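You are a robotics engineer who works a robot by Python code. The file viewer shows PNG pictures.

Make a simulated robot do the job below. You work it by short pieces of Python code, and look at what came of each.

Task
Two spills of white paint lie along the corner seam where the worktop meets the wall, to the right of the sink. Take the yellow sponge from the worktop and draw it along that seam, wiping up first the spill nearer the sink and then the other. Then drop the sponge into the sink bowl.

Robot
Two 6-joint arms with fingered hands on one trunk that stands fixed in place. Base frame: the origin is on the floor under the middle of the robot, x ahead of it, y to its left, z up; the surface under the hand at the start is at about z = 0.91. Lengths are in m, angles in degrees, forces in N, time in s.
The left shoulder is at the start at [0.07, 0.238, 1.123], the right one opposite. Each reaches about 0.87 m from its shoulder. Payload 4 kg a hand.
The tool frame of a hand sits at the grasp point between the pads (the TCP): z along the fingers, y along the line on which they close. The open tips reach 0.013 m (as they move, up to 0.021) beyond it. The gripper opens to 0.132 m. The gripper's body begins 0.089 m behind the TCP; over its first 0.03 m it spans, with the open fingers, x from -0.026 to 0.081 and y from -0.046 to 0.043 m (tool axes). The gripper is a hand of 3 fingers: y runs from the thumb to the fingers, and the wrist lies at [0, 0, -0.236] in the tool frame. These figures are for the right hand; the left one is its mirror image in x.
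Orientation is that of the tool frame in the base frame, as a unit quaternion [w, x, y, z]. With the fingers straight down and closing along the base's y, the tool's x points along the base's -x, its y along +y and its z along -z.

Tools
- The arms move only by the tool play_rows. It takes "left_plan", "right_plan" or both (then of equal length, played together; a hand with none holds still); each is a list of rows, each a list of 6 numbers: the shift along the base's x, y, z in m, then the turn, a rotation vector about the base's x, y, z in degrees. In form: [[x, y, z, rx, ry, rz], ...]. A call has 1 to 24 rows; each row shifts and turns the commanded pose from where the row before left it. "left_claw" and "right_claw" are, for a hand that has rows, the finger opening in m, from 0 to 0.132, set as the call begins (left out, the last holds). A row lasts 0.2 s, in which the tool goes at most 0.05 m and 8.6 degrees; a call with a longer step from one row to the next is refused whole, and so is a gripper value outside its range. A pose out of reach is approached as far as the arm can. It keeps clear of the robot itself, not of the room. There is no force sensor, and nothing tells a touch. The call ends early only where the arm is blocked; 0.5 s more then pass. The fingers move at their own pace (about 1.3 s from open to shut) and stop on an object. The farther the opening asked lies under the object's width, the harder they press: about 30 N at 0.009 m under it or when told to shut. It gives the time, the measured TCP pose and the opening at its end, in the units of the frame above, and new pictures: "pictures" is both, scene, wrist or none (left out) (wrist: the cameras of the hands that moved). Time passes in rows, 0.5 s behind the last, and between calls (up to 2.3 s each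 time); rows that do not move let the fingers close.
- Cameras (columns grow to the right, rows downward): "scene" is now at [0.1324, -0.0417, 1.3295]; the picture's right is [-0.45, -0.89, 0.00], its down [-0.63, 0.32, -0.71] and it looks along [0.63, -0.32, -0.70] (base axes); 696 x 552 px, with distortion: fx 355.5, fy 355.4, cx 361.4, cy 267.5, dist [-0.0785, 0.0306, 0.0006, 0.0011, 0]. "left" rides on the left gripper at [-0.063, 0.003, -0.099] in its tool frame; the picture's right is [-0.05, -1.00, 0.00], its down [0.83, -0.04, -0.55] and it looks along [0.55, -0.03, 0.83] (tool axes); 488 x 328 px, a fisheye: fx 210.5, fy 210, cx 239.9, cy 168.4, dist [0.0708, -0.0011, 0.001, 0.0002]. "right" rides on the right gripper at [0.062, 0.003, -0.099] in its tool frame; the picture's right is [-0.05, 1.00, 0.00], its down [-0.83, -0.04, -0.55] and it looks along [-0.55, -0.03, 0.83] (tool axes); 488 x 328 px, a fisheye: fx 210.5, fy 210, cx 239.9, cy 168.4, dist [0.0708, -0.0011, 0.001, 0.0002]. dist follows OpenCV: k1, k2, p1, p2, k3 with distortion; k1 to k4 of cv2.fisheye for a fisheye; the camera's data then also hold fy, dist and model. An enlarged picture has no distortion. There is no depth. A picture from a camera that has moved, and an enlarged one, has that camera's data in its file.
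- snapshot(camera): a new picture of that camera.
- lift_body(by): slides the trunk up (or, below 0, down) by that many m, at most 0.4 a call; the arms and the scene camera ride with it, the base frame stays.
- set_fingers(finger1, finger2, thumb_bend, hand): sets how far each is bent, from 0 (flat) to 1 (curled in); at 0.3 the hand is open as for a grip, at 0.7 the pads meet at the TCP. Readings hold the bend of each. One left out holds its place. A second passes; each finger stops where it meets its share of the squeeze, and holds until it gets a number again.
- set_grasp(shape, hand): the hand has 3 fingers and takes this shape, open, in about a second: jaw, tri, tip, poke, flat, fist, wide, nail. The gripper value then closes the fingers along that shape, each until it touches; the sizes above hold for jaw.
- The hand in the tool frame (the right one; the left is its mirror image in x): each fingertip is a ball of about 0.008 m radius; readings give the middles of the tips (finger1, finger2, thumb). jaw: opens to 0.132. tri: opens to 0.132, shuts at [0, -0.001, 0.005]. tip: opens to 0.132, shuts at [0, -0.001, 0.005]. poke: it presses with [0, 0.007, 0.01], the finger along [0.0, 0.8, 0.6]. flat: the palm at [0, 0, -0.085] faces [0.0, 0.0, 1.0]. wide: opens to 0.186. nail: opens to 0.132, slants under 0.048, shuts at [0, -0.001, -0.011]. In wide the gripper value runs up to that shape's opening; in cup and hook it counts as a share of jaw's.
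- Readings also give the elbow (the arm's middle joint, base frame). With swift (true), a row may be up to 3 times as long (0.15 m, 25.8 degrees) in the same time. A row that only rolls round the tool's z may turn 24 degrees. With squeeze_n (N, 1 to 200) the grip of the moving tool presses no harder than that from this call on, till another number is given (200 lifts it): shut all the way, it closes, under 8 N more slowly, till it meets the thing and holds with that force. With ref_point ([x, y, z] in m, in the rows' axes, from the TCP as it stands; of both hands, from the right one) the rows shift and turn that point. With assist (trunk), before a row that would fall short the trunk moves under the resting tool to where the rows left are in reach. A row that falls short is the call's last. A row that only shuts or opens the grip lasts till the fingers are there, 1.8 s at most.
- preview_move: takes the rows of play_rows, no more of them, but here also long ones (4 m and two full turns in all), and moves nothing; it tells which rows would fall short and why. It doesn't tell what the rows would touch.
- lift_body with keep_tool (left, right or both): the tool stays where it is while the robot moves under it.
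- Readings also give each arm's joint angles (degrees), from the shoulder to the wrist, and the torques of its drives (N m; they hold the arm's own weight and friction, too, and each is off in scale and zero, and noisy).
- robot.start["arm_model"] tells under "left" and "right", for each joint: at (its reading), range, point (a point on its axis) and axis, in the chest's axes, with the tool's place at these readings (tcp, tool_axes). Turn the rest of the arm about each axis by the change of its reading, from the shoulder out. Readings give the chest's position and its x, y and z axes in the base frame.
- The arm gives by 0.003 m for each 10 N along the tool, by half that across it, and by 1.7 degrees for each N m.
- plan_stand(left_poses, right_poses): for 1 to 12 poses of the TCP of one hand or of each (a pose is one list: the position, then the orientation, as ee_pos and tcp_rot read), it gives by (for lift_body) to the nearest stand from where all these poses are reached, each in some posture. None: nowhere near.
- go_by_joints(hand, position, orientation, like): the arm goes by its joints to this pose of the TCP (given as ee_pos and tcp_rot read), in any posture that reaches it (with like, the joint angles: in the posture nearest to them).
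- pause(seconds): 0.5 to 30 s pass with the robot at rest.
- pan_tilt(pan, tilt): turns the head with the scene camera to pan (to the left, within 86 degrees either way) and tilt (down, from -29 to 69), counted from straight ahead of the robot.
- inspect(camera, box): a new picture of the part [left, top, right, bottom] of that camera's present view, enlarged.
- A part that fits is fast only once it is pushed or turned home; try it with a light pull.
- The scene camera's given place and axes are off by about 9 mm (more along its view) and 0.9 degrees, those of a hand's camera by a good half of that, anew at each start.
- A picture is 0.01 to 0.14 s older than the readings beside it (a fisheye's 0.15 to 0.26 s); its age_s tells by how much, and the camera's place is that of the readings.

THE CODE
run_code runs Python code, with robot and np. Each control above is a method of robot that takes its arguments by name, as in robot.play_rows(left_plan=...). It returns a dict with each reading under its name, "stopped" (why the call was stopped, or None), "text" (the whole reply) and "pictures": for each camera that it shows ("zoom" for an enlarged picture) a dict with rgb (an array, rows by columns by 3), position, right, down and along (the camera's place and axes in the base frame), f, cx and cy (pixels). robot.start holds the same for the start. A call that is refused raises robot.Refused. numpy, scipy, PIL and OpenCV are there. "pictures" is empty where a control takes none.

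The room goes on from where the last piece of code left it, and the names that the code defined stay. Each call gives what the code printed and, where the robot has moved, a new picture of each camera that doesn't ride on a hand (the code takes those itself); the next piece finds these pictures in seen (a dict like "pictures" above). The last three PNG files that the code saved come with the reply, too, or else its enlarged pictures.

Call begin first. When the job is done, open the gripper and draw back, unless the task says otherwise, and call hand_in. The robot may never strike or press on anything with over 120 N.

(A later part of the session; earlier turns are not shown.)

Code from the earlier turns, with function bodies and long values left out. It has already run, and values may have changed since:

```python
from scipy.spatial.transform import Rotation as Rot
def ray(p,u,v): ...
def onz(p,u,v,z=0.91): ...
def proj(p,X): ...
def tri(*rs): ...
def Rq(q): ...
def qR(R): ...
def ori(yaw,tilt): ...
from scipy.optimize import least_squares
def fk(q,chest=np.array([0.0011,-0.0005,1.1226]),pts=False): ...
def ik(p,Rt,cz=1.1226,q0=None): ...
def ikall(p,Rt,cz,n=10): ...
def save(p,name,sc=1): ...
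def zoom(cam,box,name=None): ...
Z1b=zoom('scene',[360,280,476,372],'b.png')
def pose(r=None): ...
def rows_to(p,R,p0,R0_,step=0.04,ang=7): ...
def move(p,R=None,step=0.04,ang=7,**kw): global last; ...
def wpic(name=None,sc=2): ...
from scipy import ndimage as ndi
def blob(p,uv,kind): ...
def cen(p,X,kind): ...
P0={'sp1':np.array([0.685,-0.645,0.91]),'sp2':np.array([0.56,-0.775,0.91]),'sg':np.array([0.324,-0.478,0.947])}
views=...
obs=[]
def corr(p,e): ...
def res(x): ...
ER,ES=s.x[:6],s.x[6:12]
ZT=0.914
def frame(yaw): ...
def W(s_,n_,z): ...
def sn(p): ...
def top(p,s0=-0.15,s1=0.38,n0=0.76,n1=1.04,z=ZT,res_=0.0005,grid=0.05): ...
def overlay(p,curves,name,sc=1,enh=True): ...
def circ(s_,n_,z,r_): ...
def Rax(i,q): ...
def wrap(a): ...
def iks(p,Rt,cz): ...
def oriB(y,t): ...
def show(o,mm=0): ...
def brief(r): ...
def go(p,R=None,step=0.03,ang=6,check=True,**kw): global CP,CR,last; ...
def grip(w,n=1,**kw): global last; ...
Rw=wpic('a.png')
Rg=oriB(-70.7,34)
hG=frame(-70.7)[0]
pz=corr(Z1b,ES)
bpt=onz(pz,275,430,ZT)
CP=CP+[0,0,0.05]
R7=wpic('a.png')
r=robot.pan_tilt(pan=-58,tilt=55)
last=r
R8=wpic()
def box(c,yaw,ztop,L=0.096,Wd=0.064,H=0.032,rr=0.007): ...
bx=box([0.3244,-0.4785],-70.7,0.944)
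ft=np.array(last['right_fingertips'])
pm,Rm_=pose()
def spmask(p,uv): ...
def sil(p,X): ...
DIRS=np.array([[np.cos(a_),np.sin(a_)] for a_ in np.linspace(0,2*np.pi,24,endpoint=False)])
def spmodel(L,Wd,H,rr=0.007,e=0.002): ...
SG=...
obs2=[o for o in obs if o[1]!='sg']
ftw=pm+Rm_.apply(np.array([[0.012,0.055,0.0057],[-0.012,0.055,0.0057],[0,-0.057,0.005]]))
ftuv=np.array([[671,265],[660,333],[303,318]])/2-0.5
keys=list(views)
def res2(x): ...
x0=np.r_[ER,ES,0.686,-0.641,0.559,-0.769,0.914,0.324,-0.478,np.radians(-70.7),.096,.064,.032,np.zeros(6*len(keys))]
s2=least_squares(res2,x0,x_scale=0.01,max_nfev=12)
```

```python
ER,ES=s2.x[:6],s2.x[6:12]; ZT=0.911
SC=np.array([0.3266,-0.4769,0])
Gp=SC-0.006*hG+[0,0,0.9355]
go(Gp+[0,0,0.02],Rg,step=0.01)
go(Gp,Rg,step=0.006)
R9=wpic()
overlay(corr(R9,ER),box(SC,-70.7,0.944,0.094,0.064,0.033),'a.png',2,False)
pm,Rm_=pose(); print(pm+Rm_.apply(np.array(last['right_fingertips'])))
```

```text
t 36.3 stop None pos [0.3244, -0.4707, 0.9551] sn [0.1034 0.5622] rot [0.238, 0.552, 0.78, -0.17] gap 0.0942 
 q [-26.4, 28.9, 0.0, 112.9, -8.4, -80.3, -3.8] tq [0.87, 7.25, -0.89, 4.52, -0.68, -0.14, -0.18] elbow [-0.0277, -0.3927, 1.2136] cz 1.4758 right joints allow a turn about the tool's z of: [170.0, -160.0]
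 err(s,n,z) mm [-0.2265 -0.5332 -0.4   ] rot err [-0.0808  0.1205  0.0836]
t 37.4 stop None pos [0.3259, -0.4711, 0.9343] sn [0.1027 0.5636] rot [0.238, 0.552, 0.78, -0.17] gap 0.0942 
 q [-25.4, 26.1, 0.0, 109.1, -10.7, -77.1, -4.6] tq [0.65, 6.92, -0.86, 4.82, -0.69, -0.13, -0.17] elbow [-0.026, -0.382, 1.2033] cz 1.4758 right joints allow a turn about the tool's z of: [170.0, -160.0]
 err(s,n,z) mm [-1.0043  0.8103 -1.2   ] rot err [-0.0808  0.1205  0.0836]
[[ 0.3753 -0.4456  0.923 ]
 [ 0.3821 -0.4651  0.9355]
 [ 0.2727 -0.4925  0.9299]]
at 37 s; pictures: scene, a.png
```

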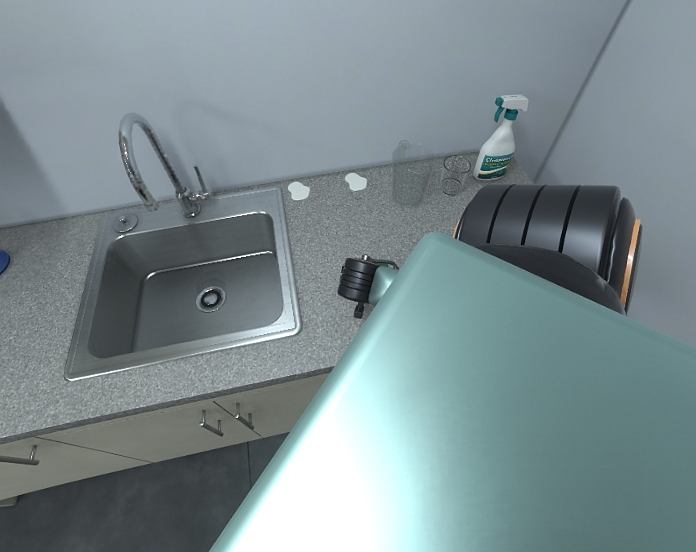

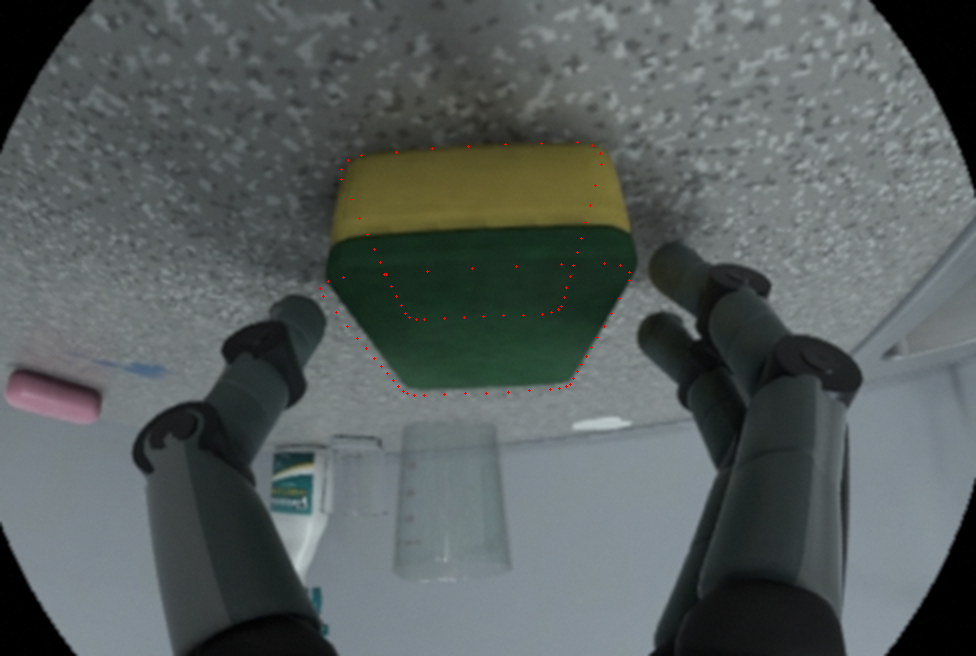

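```python
grip(0.072,n=2)
grip(0.045,n=5,squeeze_n=25); brief(last)
R10=wpic('a.png')
pm,Rm_=pose(); print(pm+Rm_.apply(np.array(last['right_fingertips'])))
```

```text
gap 0.0733 [[0.0121, 0.044, 0.0058], [-0.0122, 0.0446, 0.005], [0.0006, -0.0451, 0.0049]] [0.48, 0.48, 0.48] None
gap 0.0365 [[0.0123, 0.0282, 0.006], [-0.0121, 0.0259, 0.0046], [-0.0002, -0.0282, 0.0035]] [0.58, 0.59, 0.59] None
t 41.0 stop None pos [0.3254, -0.4707, 0.9347] sn [0.1027 0.5629] rot [0.238, 0.552, 0.78, -0.17] gap 0.0365 
 q [-25.5, 26.2, 0.0, 109.2, -10.6, -77.2, -4.6] tq [0.68, 7.16, -0.86, 4.12, -0.56, -0.23, -0.15] elbow [-0.026, -0.382, 1.2033] cz 1.4755 right joints allow a turn about the tool's z of: [170.0, -160.0]
[[ 0.3497 -0.4549  0.9228]
 [ 0.354  -0.474   0.9376]
 [ 0.2995 -0.4821  0.932 ]]
at 41 s; pictures: scene, a.png
```

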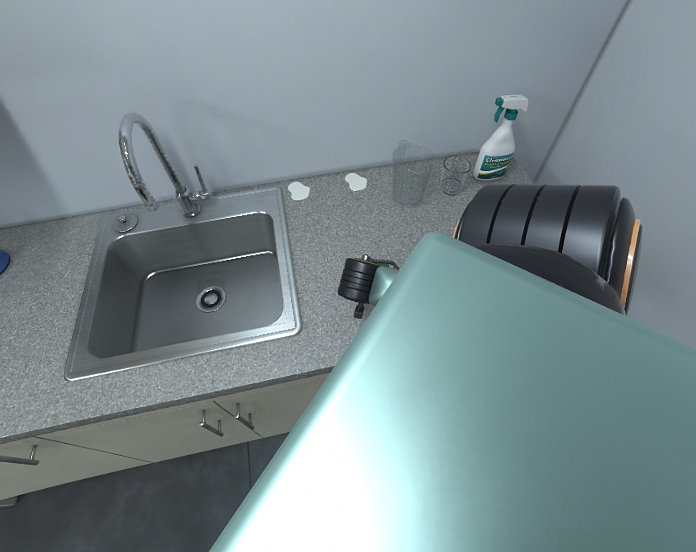

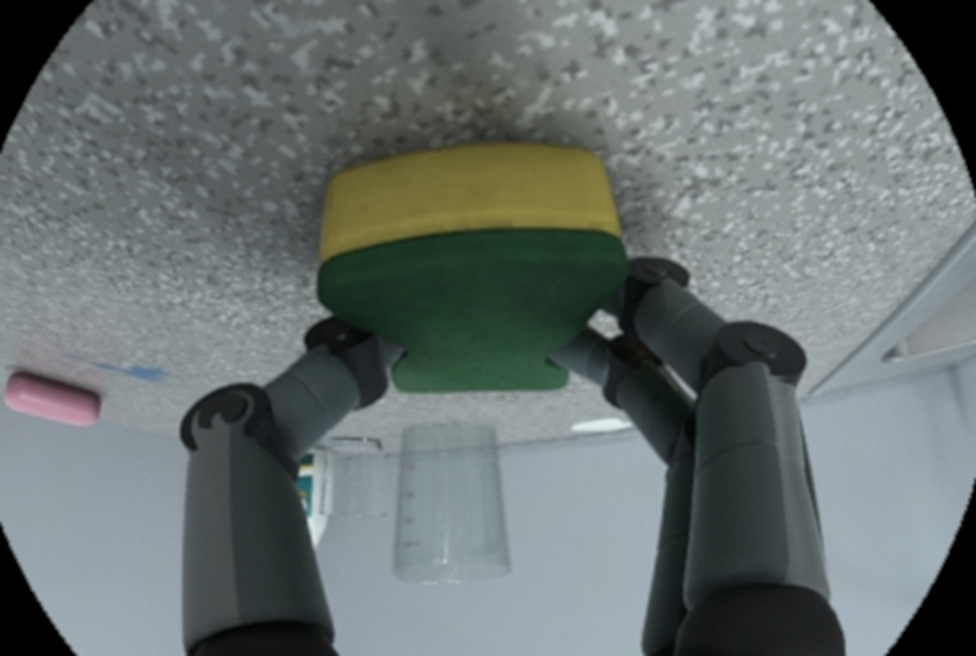

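```python
go(Gp+[0,0,0.03],Rg,step=0.008)
R11=wpic('a.png')
go(Gp+[0.02,-0.01,0.085],Rg,step=0.02)
for p_,cz_ in ((W(0.03,0.70,1.03),1.476),(W(0.03,0.70,1.03),1.35),(W(0.0,0.80,1.02),1.35),(W(0.0,0.80,1.02),1.24),(W(-0.048,0.94,1.0),1.24),(W(-0.048,0.94,0.93),1.24),(W(-0.048,0.94,0.93),1.20),(W(0.17,0.94,0.93),1.22)):
    print(sn(p_),cz_,show(iks(p_,oriB(-45,34),cz_)))
```

```text
t 42.2 stop None pos [0.3254, -0.4715, 0.9656] sn [0.1033 0.5635] rot [0.239, 0.552, 0.781, -0.169] gap 0.0377 
 q [-26.7, 30.1, 0.0, 114.9, -7.4, -82.0, -3.3] tq [1.0, 7.87, -0.84, 4.49, -0.56, -0.3, -0.15] elbow [-0.028, -0.3976, 1.2162] cz 1.4755 right joints allow a turn about the tool's z of: [170.0, -170.0]
 err(s,n,z) mm [-0.3679  0.7396  0.1   ] rot err [-0.0354 -0.005   0.1936]
t 43.3 stop None pos [0.3447, -0.4808, 1.0202] sn [0.0962 0.5837] rot [0.239, 0.551, 0.781, -0.169] gap 0.0384 
 q [-24.2, 39.8, 0.0, 120.8, 1.7, -90.1, -0.5] tq [2.18, 8.82, -0.8, 3.98, -0.71, -0.35, -0.18] elbow [-0.0024, -0.4429, 1.2396] cz 1.4745 right joints allow a turn about the tool's z of: [170.0, -170.0]
 err(s,n,z) mm [-0.3679 -0.2504 -0.3   ] rot err [-0.0627  0.0143  0.2831]
[0.03 0.7  1.03] 1.476 {'dn-': ([-9, 42, 104, 13, -73, -32], 40, 1.24)}
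[0.03 0.7  1.03] 1.35 {'up-': ([-36, 114, 117, 46, -51, 20], 26, 1.44), 'up+': ([-36, 114, 117, -134, 51, -160], 12, 1.44), 'dn+': ([-8, 66, 117, -147, 82, 161], 10, 1.22), 'dn-': ([-8, 66, 117, 33, -82, -19], 26, 1.22)}
[0.   0.8  1.02] 1.35 {'up-': ([-54, 136, 92, 65, -26, 19], 10, 1.46), 'up+': ([-54, 136, 92, -115, 26, -161], 10, 1.46), 'dn+': ([17, 44, 92, -160, 84, 134], 4, 1.14), 'dn-': ([17, 44, 92, 20, -84, -46], 30, 1.14)}
[0.   0.8  1.02] 1.24 {'up-': ([-34, 131, 97, 82, -38, -5], 15, 1.4), 'dn+': ([27, 49, 97, -154, 98, 132], 9, 1.07), 'dn-': ([27, 49, 97, 26, -98, -48], 17, 1.07)}
[-0.048  0.94   1.   ] 1.24 {'dn-': ([61, 31, 43, 3, -75, -69], 40, 1.13)}
[-0.048  0.94   0.93 ] 1.24 {'dn-': ([57, 30, 36, 3, -65, -67], 34, 1.12)}
[-0.048  0.94   0.93 ] 1.2 {'dn-': ([59, 31, 41, 4, -71, -68], 38, 1.08)}
[0.17 0.94 0.93] 1.22 {'up+': ([-63, 123, 51, -36, 24, 104], 3, 1.27), 'up-': ([-63, 123, 51, 144, -24, -76], 3, 1.27), 'dn+': ([35, 57, 51, -144, 67, 104], 20, 1.09), 'dn-': ([35, 57, 51, 36, -67, -76], 48, 1.09)}
at 43 s; pictures: scene, a.png
```

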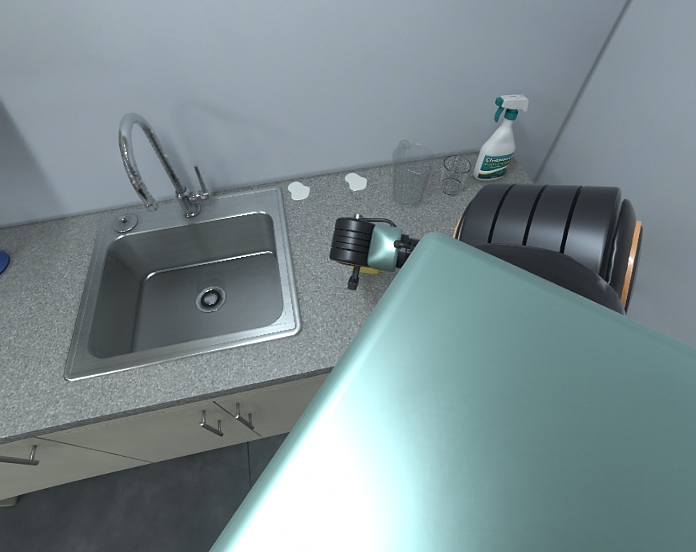

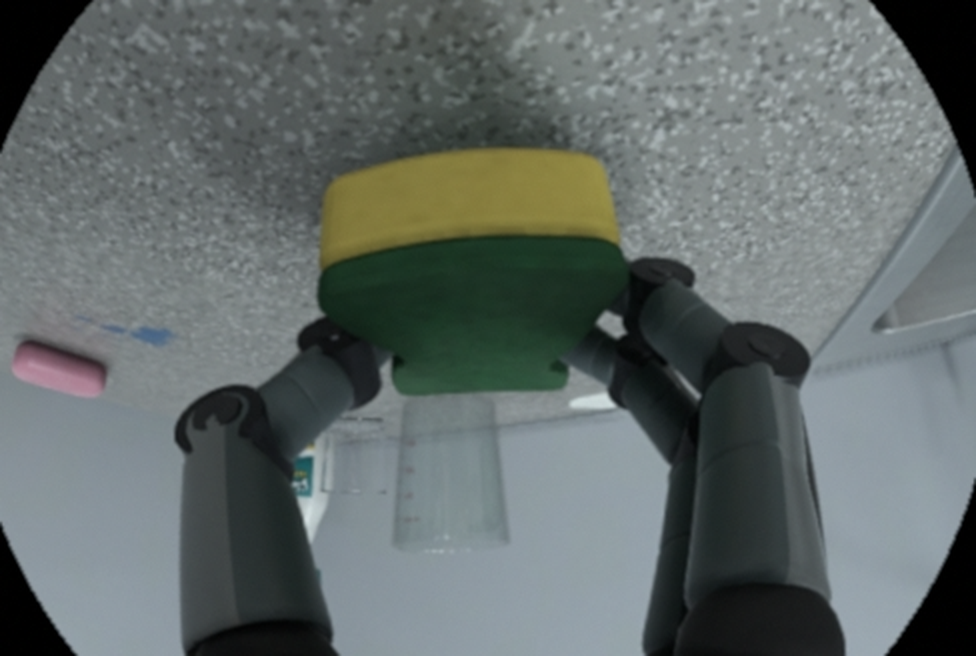

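```python
Rw_=oriB(-45,34)
go(W(0.02,0.74,1.03),Rw_)
last=robot.lift_body(by=-0.12,keep_tool='right'); brief(last); print(sn(pose()[0]-CP)*1000)
go(W(-0.01,0.84,1.01),Rw_)
last=robot.lift_body(by=-0.12,keep_tool='right'); brief(last); print(sn(pose()[0]-CP)*1000)
last=robot.pan_tilt(pan=-47,tilt=36)
R12=wpic('a.png')
```

```text
t 45.0 stop None pos [0.5098, -0.5366, 1.0289] sn [0.019  0.7399] rot [0.271, 0.366, 0.883, -0.113] gap 0.0384 
 q [-0.5, 39.6, 0.0, 95.3, 13.3, -71.3, -38.1] tq [6.42, 11.84, -0.85, 4.57, -0.61, 0.14, -0.1] elbow [0.0977, -0.4437, 1.2278] cz 1.4746 right joints allow a turn about the tool's z of: [210.0, -130.0]
 err(s,n,z) mm [-1.0495 -0.0835 -1.1   ] rot err [-0.1552 -0.059  -0.0484]
t 47.5 stop None pos [0.5102, -0.5367, 1.0293] sn [0.0187 0.7403] rot [0.268, 0.367, 0.884, -0.112] gap 0.0384 
 q [2.6, 54.9, 0.0, 107.9, 28.0, -84.9, -32.0] tq [7.32, 12.35, -0.84, 2.8, -0.63, 0.09, -0.18] elbow [0.1078, -0.5013, 1.1726] cz 1.3547
[-1.2617  0.2701 -0.7   ]
t 49.3 stop None pos [0.6041, -0.5878, 1.0077] sn [-0.0115  0.8428] rot [0.268, 0.367, 0.884, -0.111] gap 0.0384 
 q [25.0, 38.6, 0.0, 78.9, 15.7, -79.0, -53.1] tq [11.09, 11.66, -0.86, 4.71, -0.33, 0.18, -0.15] elbow [0.2032, -0.4389, 1.1406] cz 1.3554 right joints allow a turn about the tool's z of: [220.0, -120.0]
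 err(s,n,z) mm [-1.5258  2.8006 -2.3   ] rot err [ 0.2168  0.1789 -0.0843]
t 51.8 stop None pos [0.6017, -0.5875, 1.0089] sn [-0.01    0.8409] rot [0.269, 0.366, 0.884, -0.111] gap 0.0384 
 q [34.9, 43.1, 0.0, 85.7, 19.5, -94.6, -55.5] tq [11.27, 10.57, -0.84, 3.79, -0.46, 0.25, -0.16] elbow [0.2271, -0.4586, 1.0621] cz 1.2357
[-0.0409  0.8914 -1.1   ]
at 53 s; pictures: scene, a.png
```

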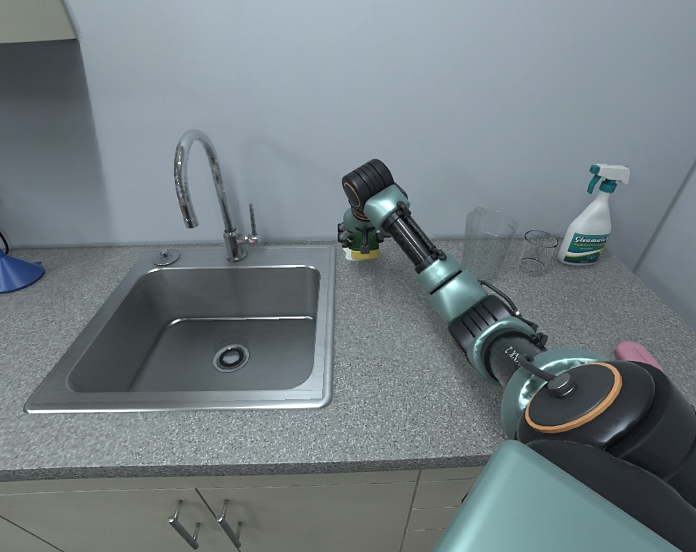

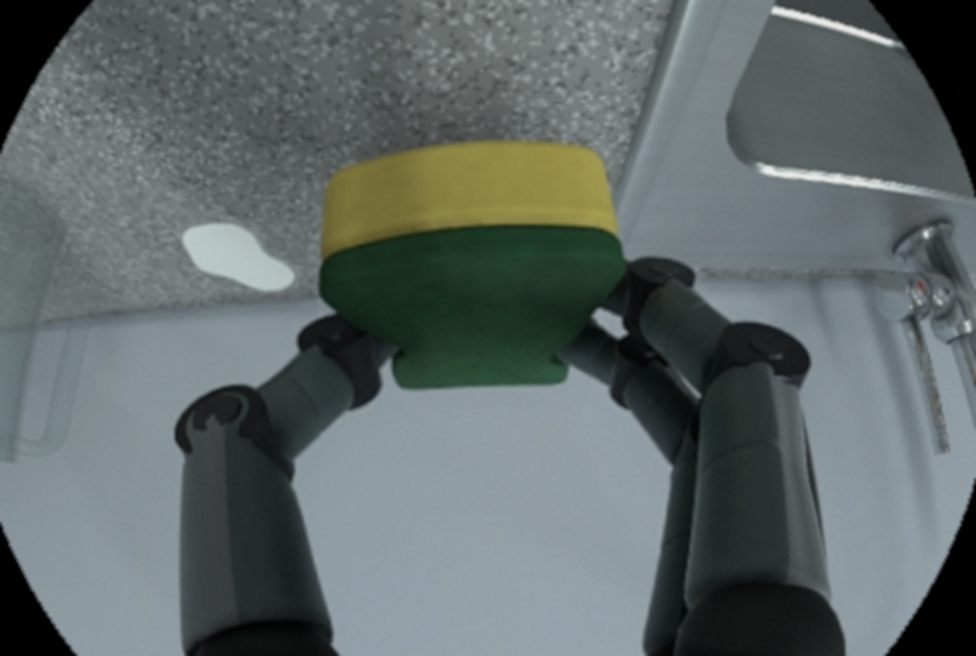

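```python
go(W(-0.047,0.925,0.975),Rw_,step=0.02)
go(W(-0.047,0.935,0.948),Rw_,step=0.01)
R13=wpic('a.png')
Z=zoom('scene',[300,195,416,287],'b.png')
pm,Rm_=pose()
overlay(corr(R13,ER),[np.array([W(s_,1.0,ZT) for s_ in np.arange(-0.4,0.4,0.01)]),np.array([W(-0.083,n_,ZT) for n_ in np.arange(0.7,0.98,0.01)])],'a.png',2,False)
```

```text
t 55.1 stop None pos [0.6887, -0.62, 0.9745] sn [-0.0486  0.9254] rot [0.271, 0.365, 0.883, -0.112] gap 0.0384 
 q [54.1, 32.1, 0.0, 50.7, 5.5, -76.8, -66.3] tq [15.39, 7.23, -0.89, 5.17, -0.39, 0.26, -0.19] elbow [0.3055, -0.4055, 1.1012] cz 1.2358 right joints allow a turn about the tool's z of: [230.0, -100.0]
 err(s,n,z) mm [-1.5782  0.3906 -0.5   ] rot err [-0.085  -0.0882  0.0838]
t 56.2 stop None pos [0.6966, -0.6273, 0.9463] sn [-0.049   0.9361] rot [0.27, 0.366, 0.884, -0.111] gap 0.0384 
 q [55.4, 31.2, 0.0, 43.5, 4.5, -70.7, -66.8] tq [15.07, 7.37, -0.86, 5.72, -0.34, 0.15, -0.11] elbow [0.3129, -0.404, 1.1054] cz 1.2358 right joints allow a turn about the tool's z of: [240.0, -100.0]
 err(s,n,z) mm [-2.0025  1.1387 -1.7   ] rot err [ 0.102  -0.0107  0.0426]
at 56 s; pictures: scene, b.png, a.png
```

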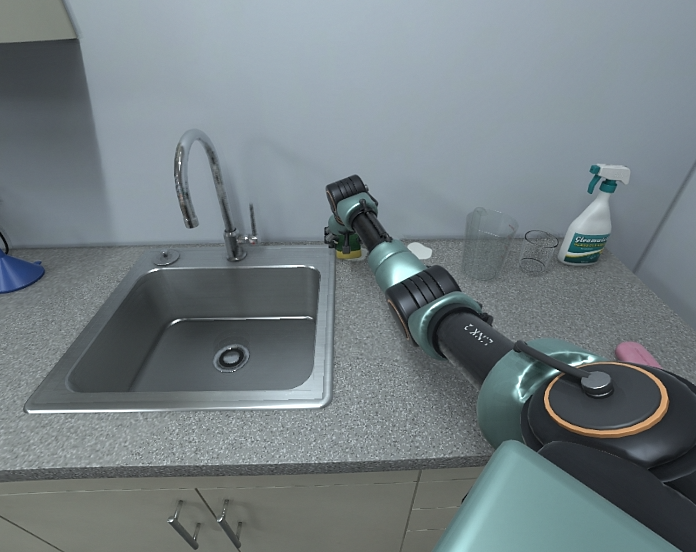

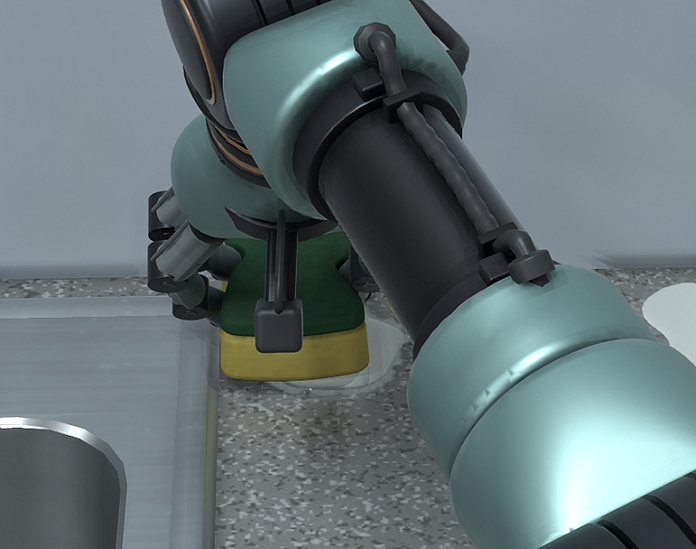

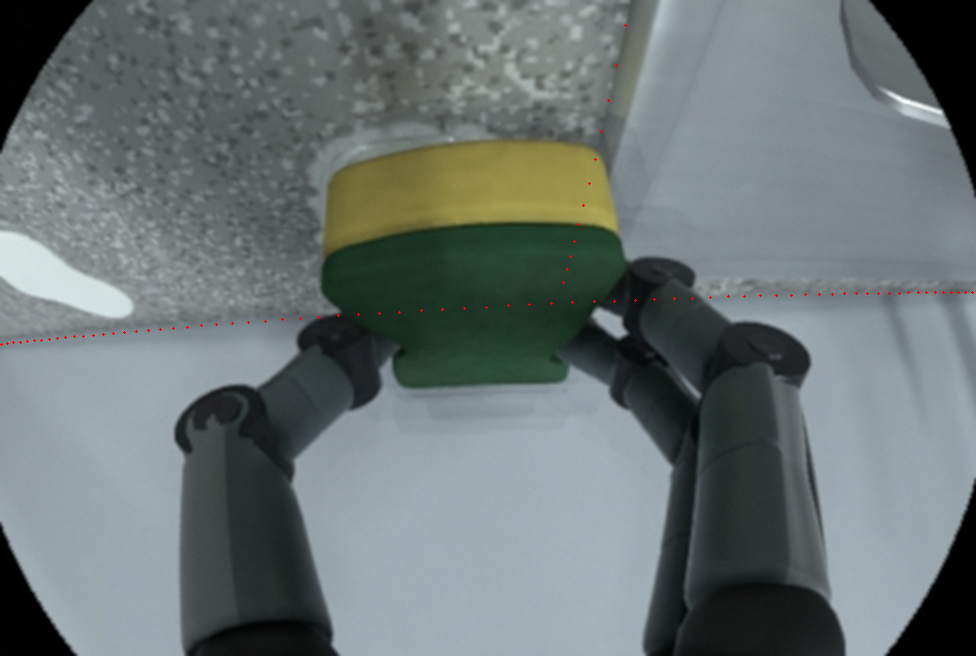

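```python
go(W(-0.0455,0.943,0.941),Rw_,step=0.005)
go(W(-0.0455,0.943,0.933),Rw_,step=0.003)
R14=wpic('a.png')
Z=zoom('scene',[300,195,416,287],'b.png')
print(last['right_fingertips'])
```

```text
t 57.5 stop None pos [0.7006, -0.634, 0.9394] sn [-0.0471  0.9437] rot [0.27, 0.366, 0.884, -0.111] gap 0.0384 
 q [58.2, 30.8, 0.0, 37.4, 3.5, -67.1, -67.8] tq [16.08, 7.4, -0.88, 5.47, -0.35, 0.2, -0.17] elbow [0.3213, -0.401, 1.1182] cz 1.2358 right joints allow a turn about the tool's z of: [240.0, -100.0]
 err(s,n,z) mm [-1.5933  0.7047 -1.6   ] rot err [ 0.102  -0.0107  0.0426]
t 58.4 stop None pos [0.7022, -0.6348, 0.9355] sn [-0.0477  0.9454] rot [0.272, 0.366, 0.883, -0.113] gap 0.0389 
 q [58.4, 30.7, 0.0, 36.0, 3.3, -65.7, -67.7] tq [14.09, 6.01, -0.87, 4.36, -0.2, -0.09, -0.17] elbow [0.3191, -0.3984, 1.1177] cz 1.2358 right joints allow a turn about the tool's z of: [240.0, -100.0]
 err(s,n,z) mm [-2.159   2.4018  2.5   ] rot err [-0.1971 -0.1602 -0.0356]
[[0.0118, 0.0292, 0.0059], [-0.0123, 0.0279, 0.0062], [0.0005, -0.0289, 0.0049]]
at 59 s; pictures: scene, a.png, b.png
```

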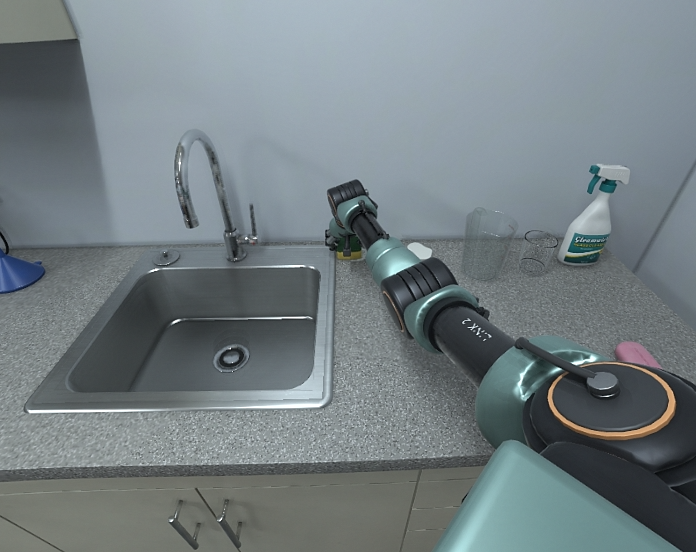

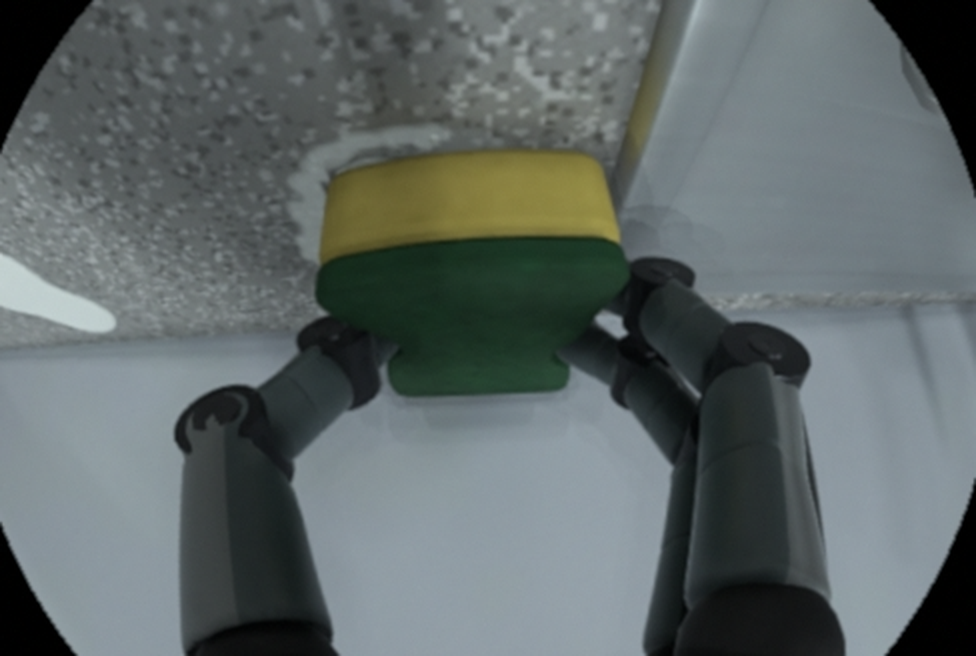

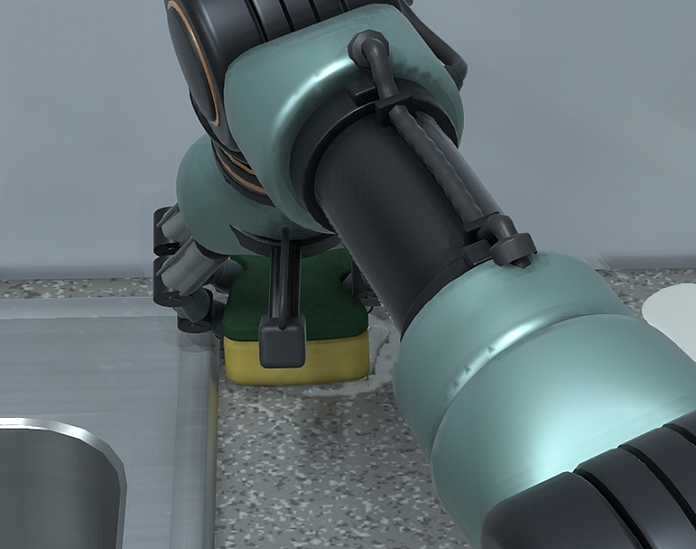

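```python
go(W(0.04,0.943,0.932),Rw_,step=0.006)
R15=wpic('a.png')
Z=zoom('scene',[300,195,416,287],'b.png')
print(last['right_fingertips'])
```

```text
t 62.8 stop None pos [0.6414, -0.6926, 0.9327] sn [0.0362 0.9433] rot [0.272, 0.365, 0.883, -0.111] gap 0.0391 
 q [47.5, 40.6, 0.0, 47.5, 15.9, -68.8, -70.7] tq [11.1, 10.84, -0.82, 3.59, -0.47, -0.3, -0.19] elbow [0.2707, -0.4464, 1.0923] cz 1.2358 right joints allow a turn about the tool's z of: [240.0, -100.0]
 err(s,n,z) mm [-3.7961  0.2804  0.7   ] rot err [-0.0256 -0.2314  0.1276]
[[0.0118, 0.0292, 0.0059], [-0.0118, 0.03, 0.0058], [0.0005, -0.0289, 0.0049]]
at 63 s; pictures: scene, a.png, b.png
```

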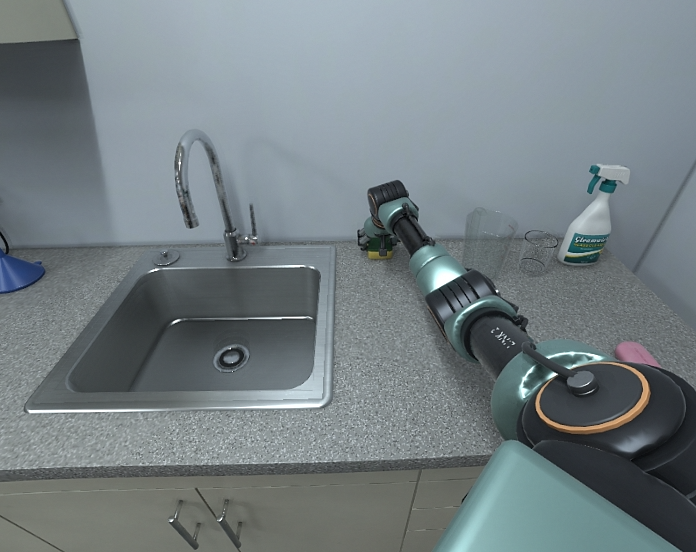

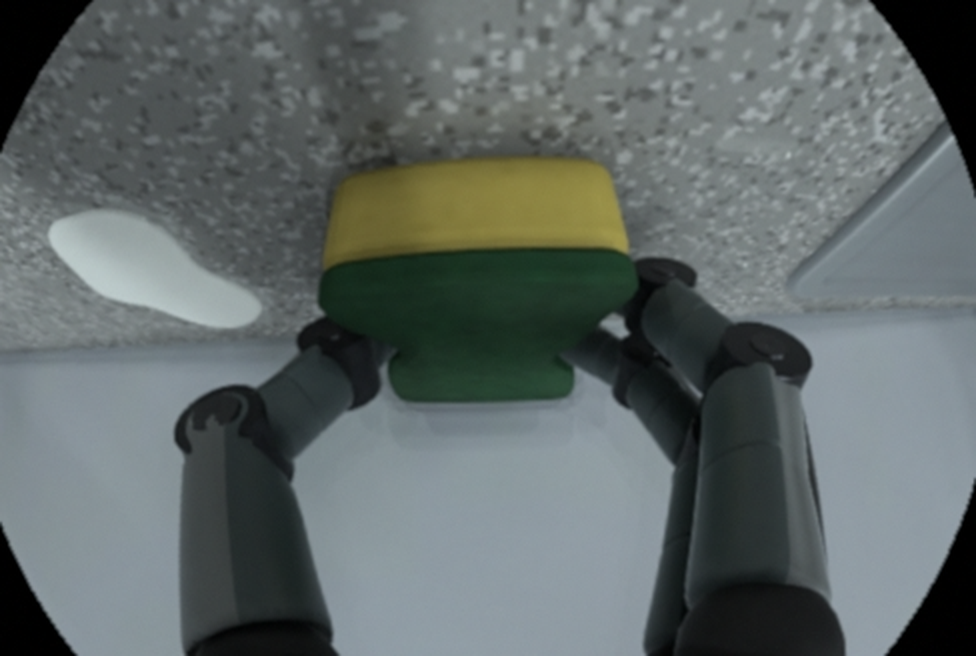

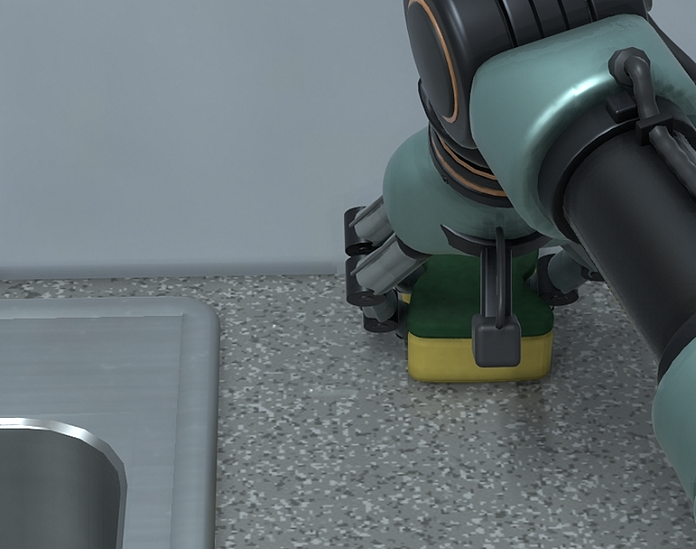

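```python
go(W(0.025,0.928,0.9325),Rw_,step=0.006)
go(W(-0.046,0.928,0.9325),Rw_,step=0.006)
go(W(-0.044,0.945,0.9325),Rw_,step=0.004)
go(W(0.06,0.945,0.9325),Rw_,step=0.006)
R16=wpic('a.png')
Z=zoom('scene',[300,195,416,287],'b.png')
print(last['right_fingertips'])
```

```text
t 64.4 stop None pos [0.6394, -0.6738, 0.9323] sn [0.0243 0.9286] rot [0.271, 0.366, 0.883, -0.114] gap 0.0396 
 q [44.2, 40.0, 0.0, 53.5, 15.4, -71.6, -67.5] tq [11.24, 7.95, -0.93, 4.24, 0.28, -0.48, -0.12] elbow [0.2648, -0.4436, 1.0806] cz 1.2358 right joints allow a turn about the tool's z of: [240.0, -100.0]
 err(s,n,z) mm [-0.6755  0.5726 -0.2   ] rot err [-0.2565 -0.0171 -0.0794]
t 67.2 stop None pos [0.6904, -0.6242, 0.9313] sn [-0.0468  0.9296] rot [0.27, 0.367, 0.883, -0.114] gap 0.0396 
 q [52.7, 31.1, 0.0, 45.3, 5.0, -70.2, -65.7] tq [13.48, 5.83, -0.81, 4.69, 0.2, -0.04, -0.1] elbow [0.3068, -0.4011, 1.0926] cz 1.2358 right joints allow a turn about the tool's z of: [230.0, -100.0]
 err(s,n,z) mm [-0.8105  1.5626 -1.2   ] rot err [-0.1836  0.0713 -0.1934]
t 68.5 stop None pos [0.7015, -0.6347, 0.9309] sn [-0.0472  0.9448] rot [0.27, 0.366, 0.884, -0.111] gap 0.0396 
 q [59.2, 30.6, 0.0, 34.3, 3.1, -64.9, -67.9] tq [13.77, 7.27, -0.82, 4.83, -0.26, 0.06, -0.19] elbow [0.3214, -0.4, 1.1192] cz 1.2358 right joints allow a turn about the tool's z of: [240.0, -100.0]
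 err(s,n,z) mm [-3.2347 -0.1639 -1.6   ] rot err [ 0.102  -0.0107  0.0426]
t 72.5 stop None pos [0.6273, -0.708, 0.9328] sn [0.0571 0.9442] rot [0.272, 0.366, 0.883, -0.111] gap 0.0397 
 q [45.9, 42.9, 0.0, 48.1, 18.7, -68.5, -71.6] tq [11.3, 11.0, -0.84, 3.48, -0.52, -0.29, -0.17] elbow [0.2577, -0.4544, 1.0959] cz 1.2358 right joints allow a turn about the tool's z of: [240.0, -100.0]
 err(s,n,z) mm [-2.9365 -0.8003  0.3   ] rot err [ 0.0053 -0.2442  0.0263]
[[0.0116, 0.0289, 0.006], [-0.0118, 0.03, 0.0058], [-0.0002, -0.0296, 0.0056]]
at 73 s; pictures: scene, a.png, b.png
```

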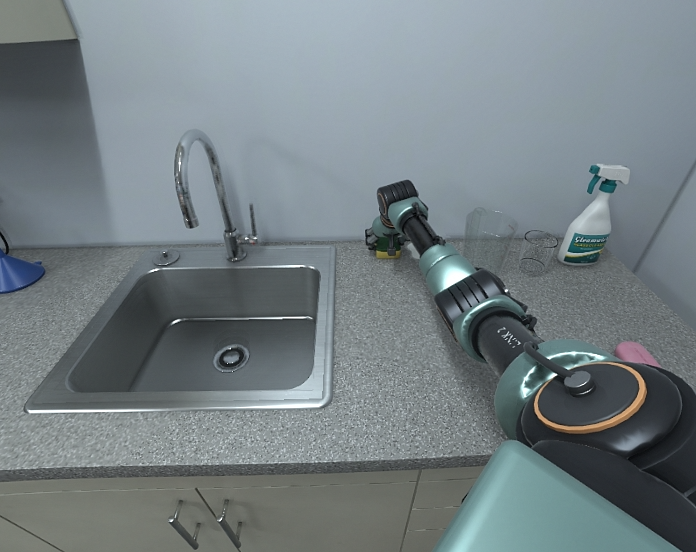

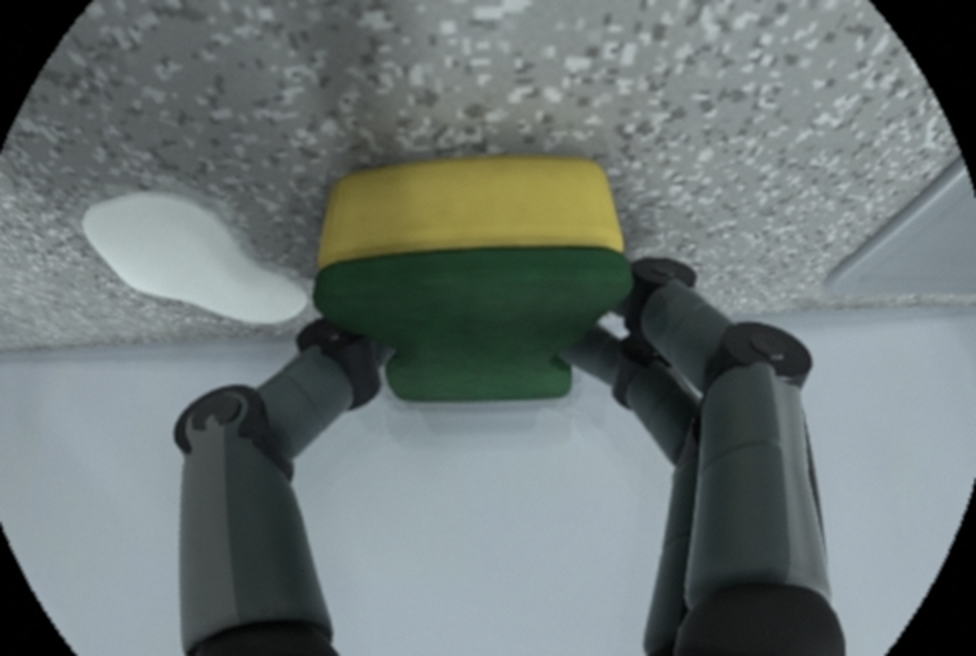

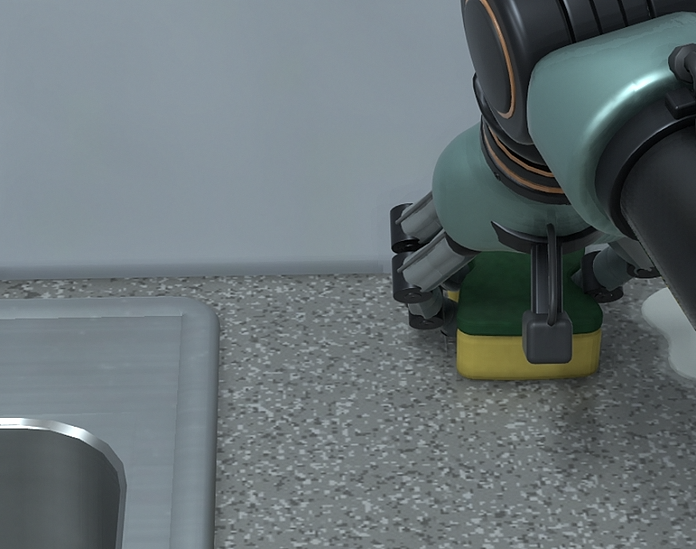

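```python
go(W(0.145,0.945,0.9325),Rw_,step=0.005)
R17=wpic('a.png')
Z=zoom('scene',[380,175,540,302],'b.png')
print(last['right_fingertips'])
q=np.array(last['right_joint angles']); p_,R_,P_=fk(q,np.array(last['chest position']),True)
print('tcp',sn(p_),'elbow',sn(P_[3]),'wrist',sn(P_[5]))
```

```text
t 76.4 stop None pos [0.5693, -0.7668, 0.9317] sn [0.1397 0.9448] rot [0.272, 0.366, 0.883, -0.111] gap 0.0397 
 q [38.3, 52.6, 0.0, 49.3, 31.2, -65.9, -75.5] tq [9.24, 14.05, -0.9, 2.94, -0.46, -0.19, -0.2] elbow [0.2133, -0.4927, 1.1012] cz 1.2358 right joints allow a turn about the tool's z of: [240.0, -90.0]
 err(s,n,z) mm [-5.3464 -0.2346 -0.8   ] rot err [ 0.0053 -0.2442  0.0263]
[[0.0116, 0.0289, 0.006], [-0.0118, 0.03, 0.0058], [0.0001, -0.03, 0.0054]]
tcp [0.1402 0.9426 0.9346] elbow [0.1956 0.4988 1.1024] wrist [0.1412 0.8098 1.13  ]
at 77 s; pictures: scene, a.png, b.png
```

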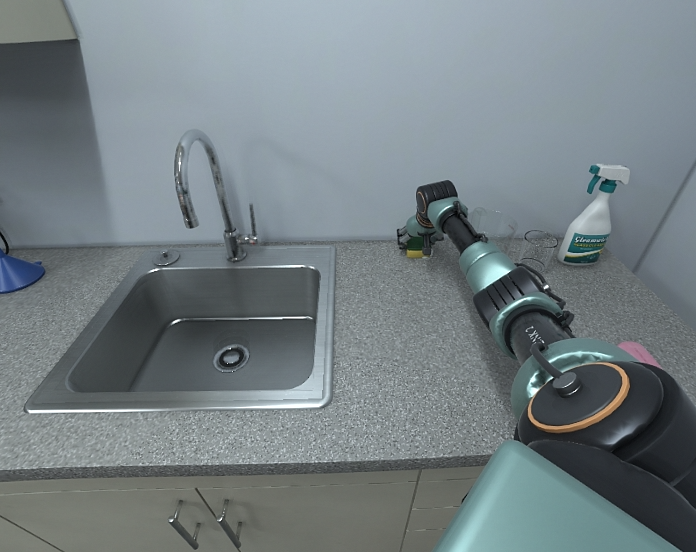

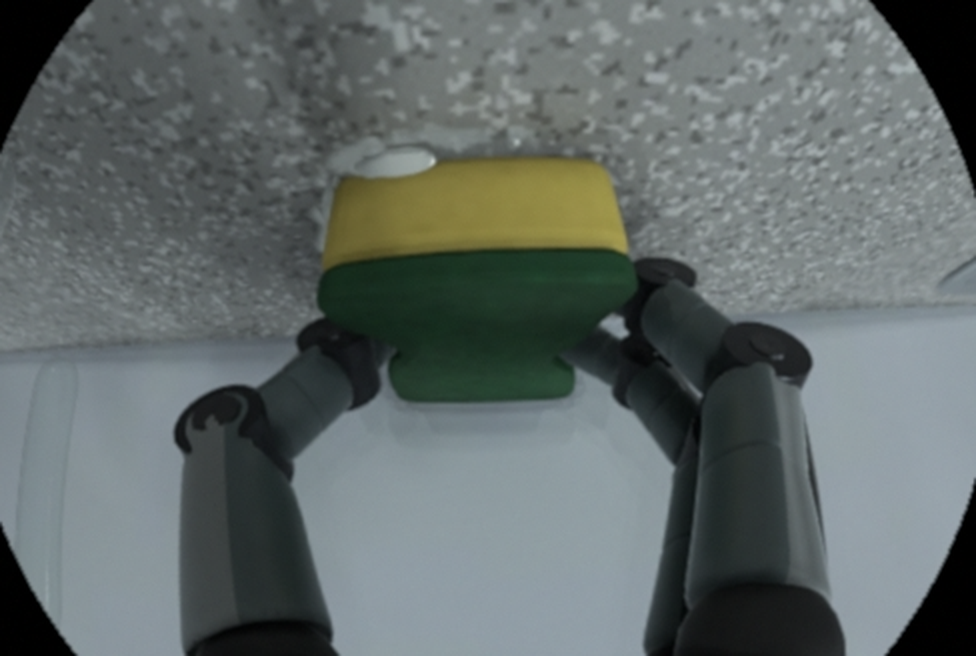

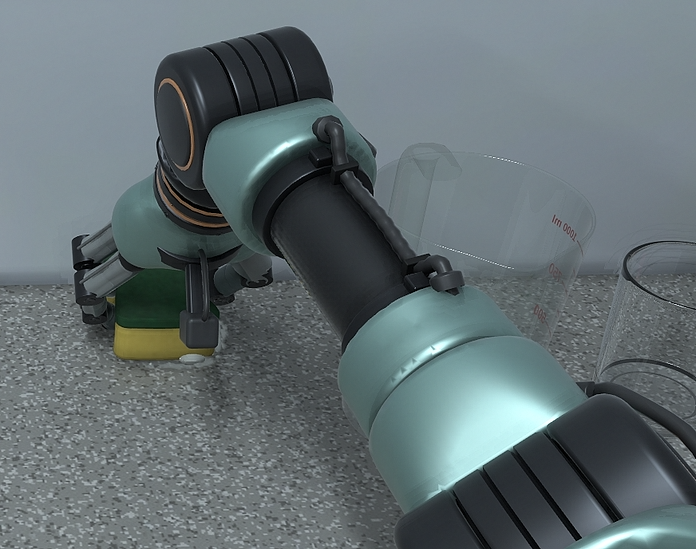

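```python
go(W(0.173,0.945,0.9325),Rw_,step=0.004)
R18=wpic('a.png')
go(W(0.168,0.927,0.9325),Rw_,step=0.003)
go(W(0.08,0.927,0.9325),Rw_,step=0.005)
R19=wpic('b.png')
Z=zoom('scene',[380,175,540,302],'c.png')
print(last['right_fingertips'])
```

```text
t 78.7 stop None pos [0.5488, -0.7875, 0.9325] sn [0.1688 0.9449] rot [0.273, 0.365, 0.883, -0.111] gap 0.0397 
 q [36.5, 55.5, 0.0, 48.0, 35.2, -64.4, -77.7] tq [8.12, 14.74, -0.84, 2.9, -0.46, -0.14, -0.19] elbow [0.201, -0.5022, 1.105] cz 1.2358 right joints allow a turn about the tool's z of: [250.0, -90.0]
 err(s,n,z) mm [-4.2136 -0.0932  0.    ] rot err [-0.0676 -0.3326  0.1404]
t 80.7 stop None pos [0.5391, -0.7728, 0.9328] sn [0.1653 0.9277] rot [0.272, 0.365, 0.883, -0.111] gap 0.0397 
 q [28.7, 58.2, 0.0, 56.6, 38.6, -65.6, -71.7] tq [7.31, 14.13, -0.86, 3.06, 0.13, -0.52, -0.12] elbow [0.1749, -0.513, 1.1027] cz 1.2358 right joints allow a turn about the tool's z of: [240.0, -100.0]
 err(s,n,z) mm [-2.7491  0.6534  0.3   ] rot err [-0.0256 -0.2314  0.1276]
t 84.7 stop None pos [0.6016, -0.7097, 0.9315] sn [0.0764 0.9272] rot [0.27, 0.366, 0.883, -0.113] gap 0.0393 
 q [38.1, 46.9, 0.0, 57.0, 23.8, -71.0, -68.3] tq [10.89, 10.3, -0.88, 3.86, 0.07, 0.06, -0.16] elbow [0.2304, -0.4716, 1.0829] cz 1.2358 right joints allow a turn about the tool's z of: [240.0, -100.0]
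 err(s,n,z) mm [-3.5618  0.2291 -1.    ] rot err [-0.1133  0.0422 -0.0613]
[[0.0123, 0.028, 0.005], [-0.0118, 0.03, 0.0058], [-0.0001, -0.0295, 0.0043]]
at 85 s; pictures: scene, a.png, b.png, c.png
```

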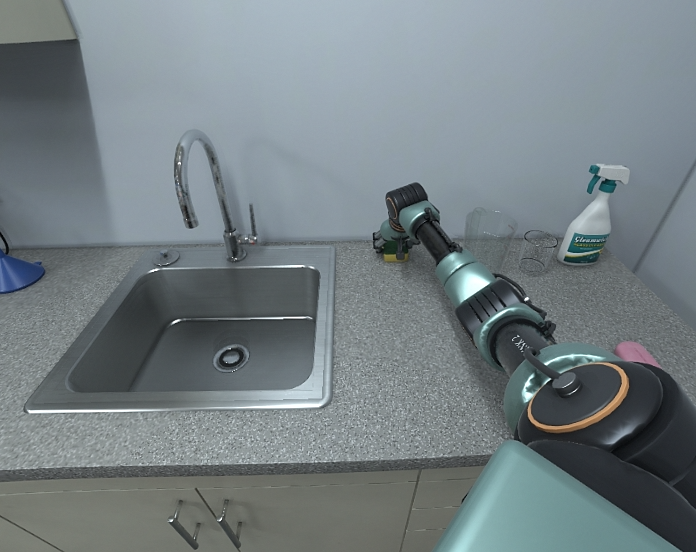

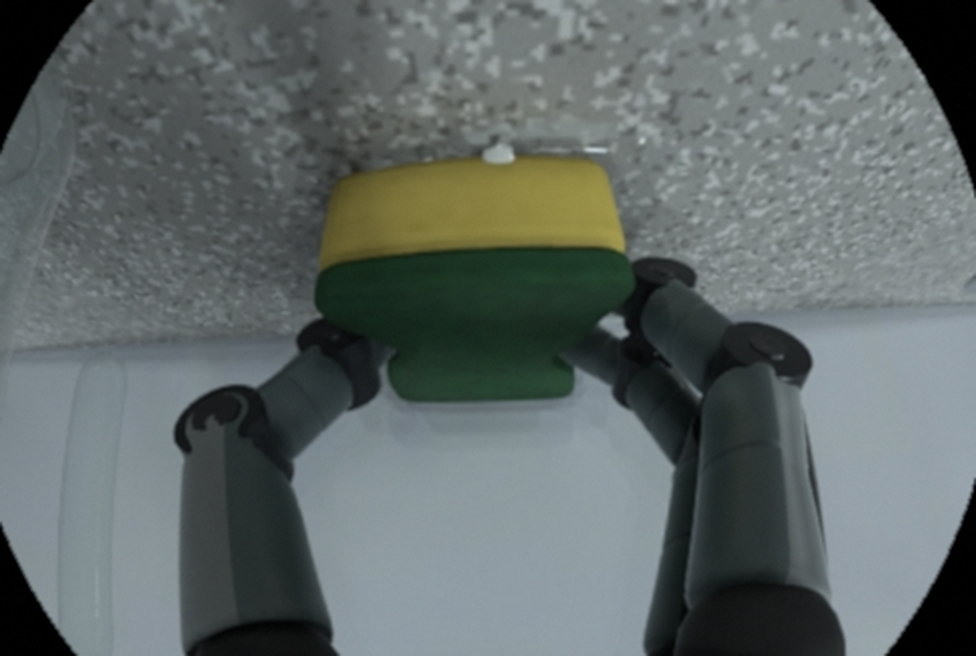

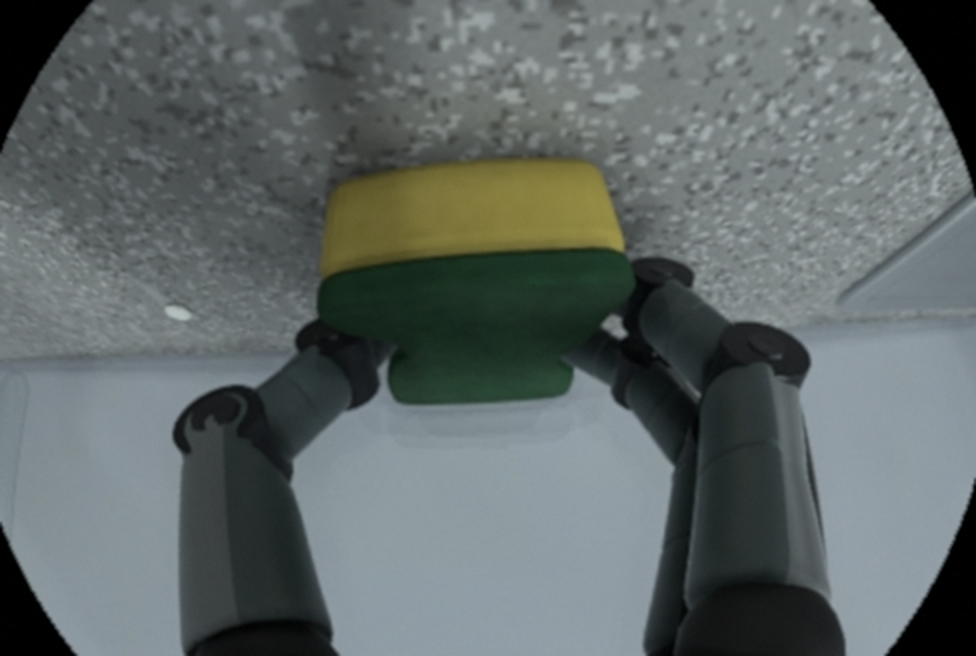

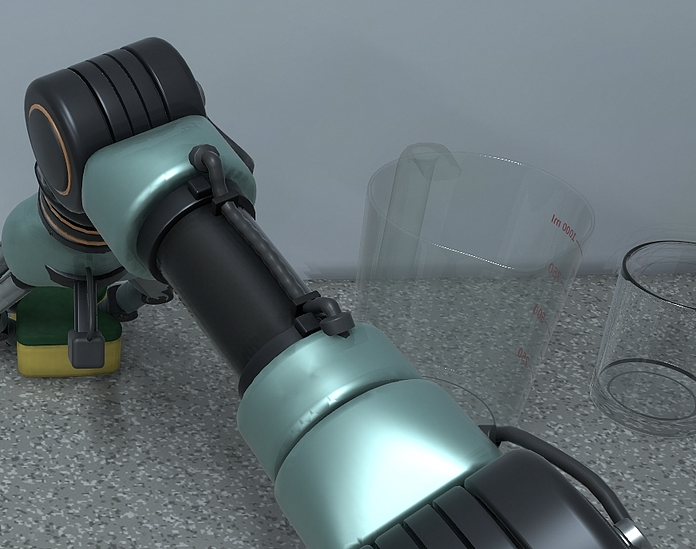

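```python
pc=corr(R19,ER)
for uv in [(178,312),(164,309),(192,316)]: print(sn(onz(pc,uv[0]/2,uv[1]/2,ZT+0.001)))
print('seam',[sn(onz(pc,u/2,v/2,ZT)) for u,v in [(100,360),(250,352),(850,322)]])
Z=zoom('right',[40,110,160,200],'a.png')
```

```text
[0.2    0.9491 0.912 ]
[0.2047 0.9453 0.912 ]
[0.1961 0.9538 0.912 ]
seam [array([0.3122, 1.0022, 0.911 ]), array([0.1957, 1.0008, 0.911 ]), array([-0.1301,  1.0026,  0.911 ])]
at 85 s; pictures: a.png
```

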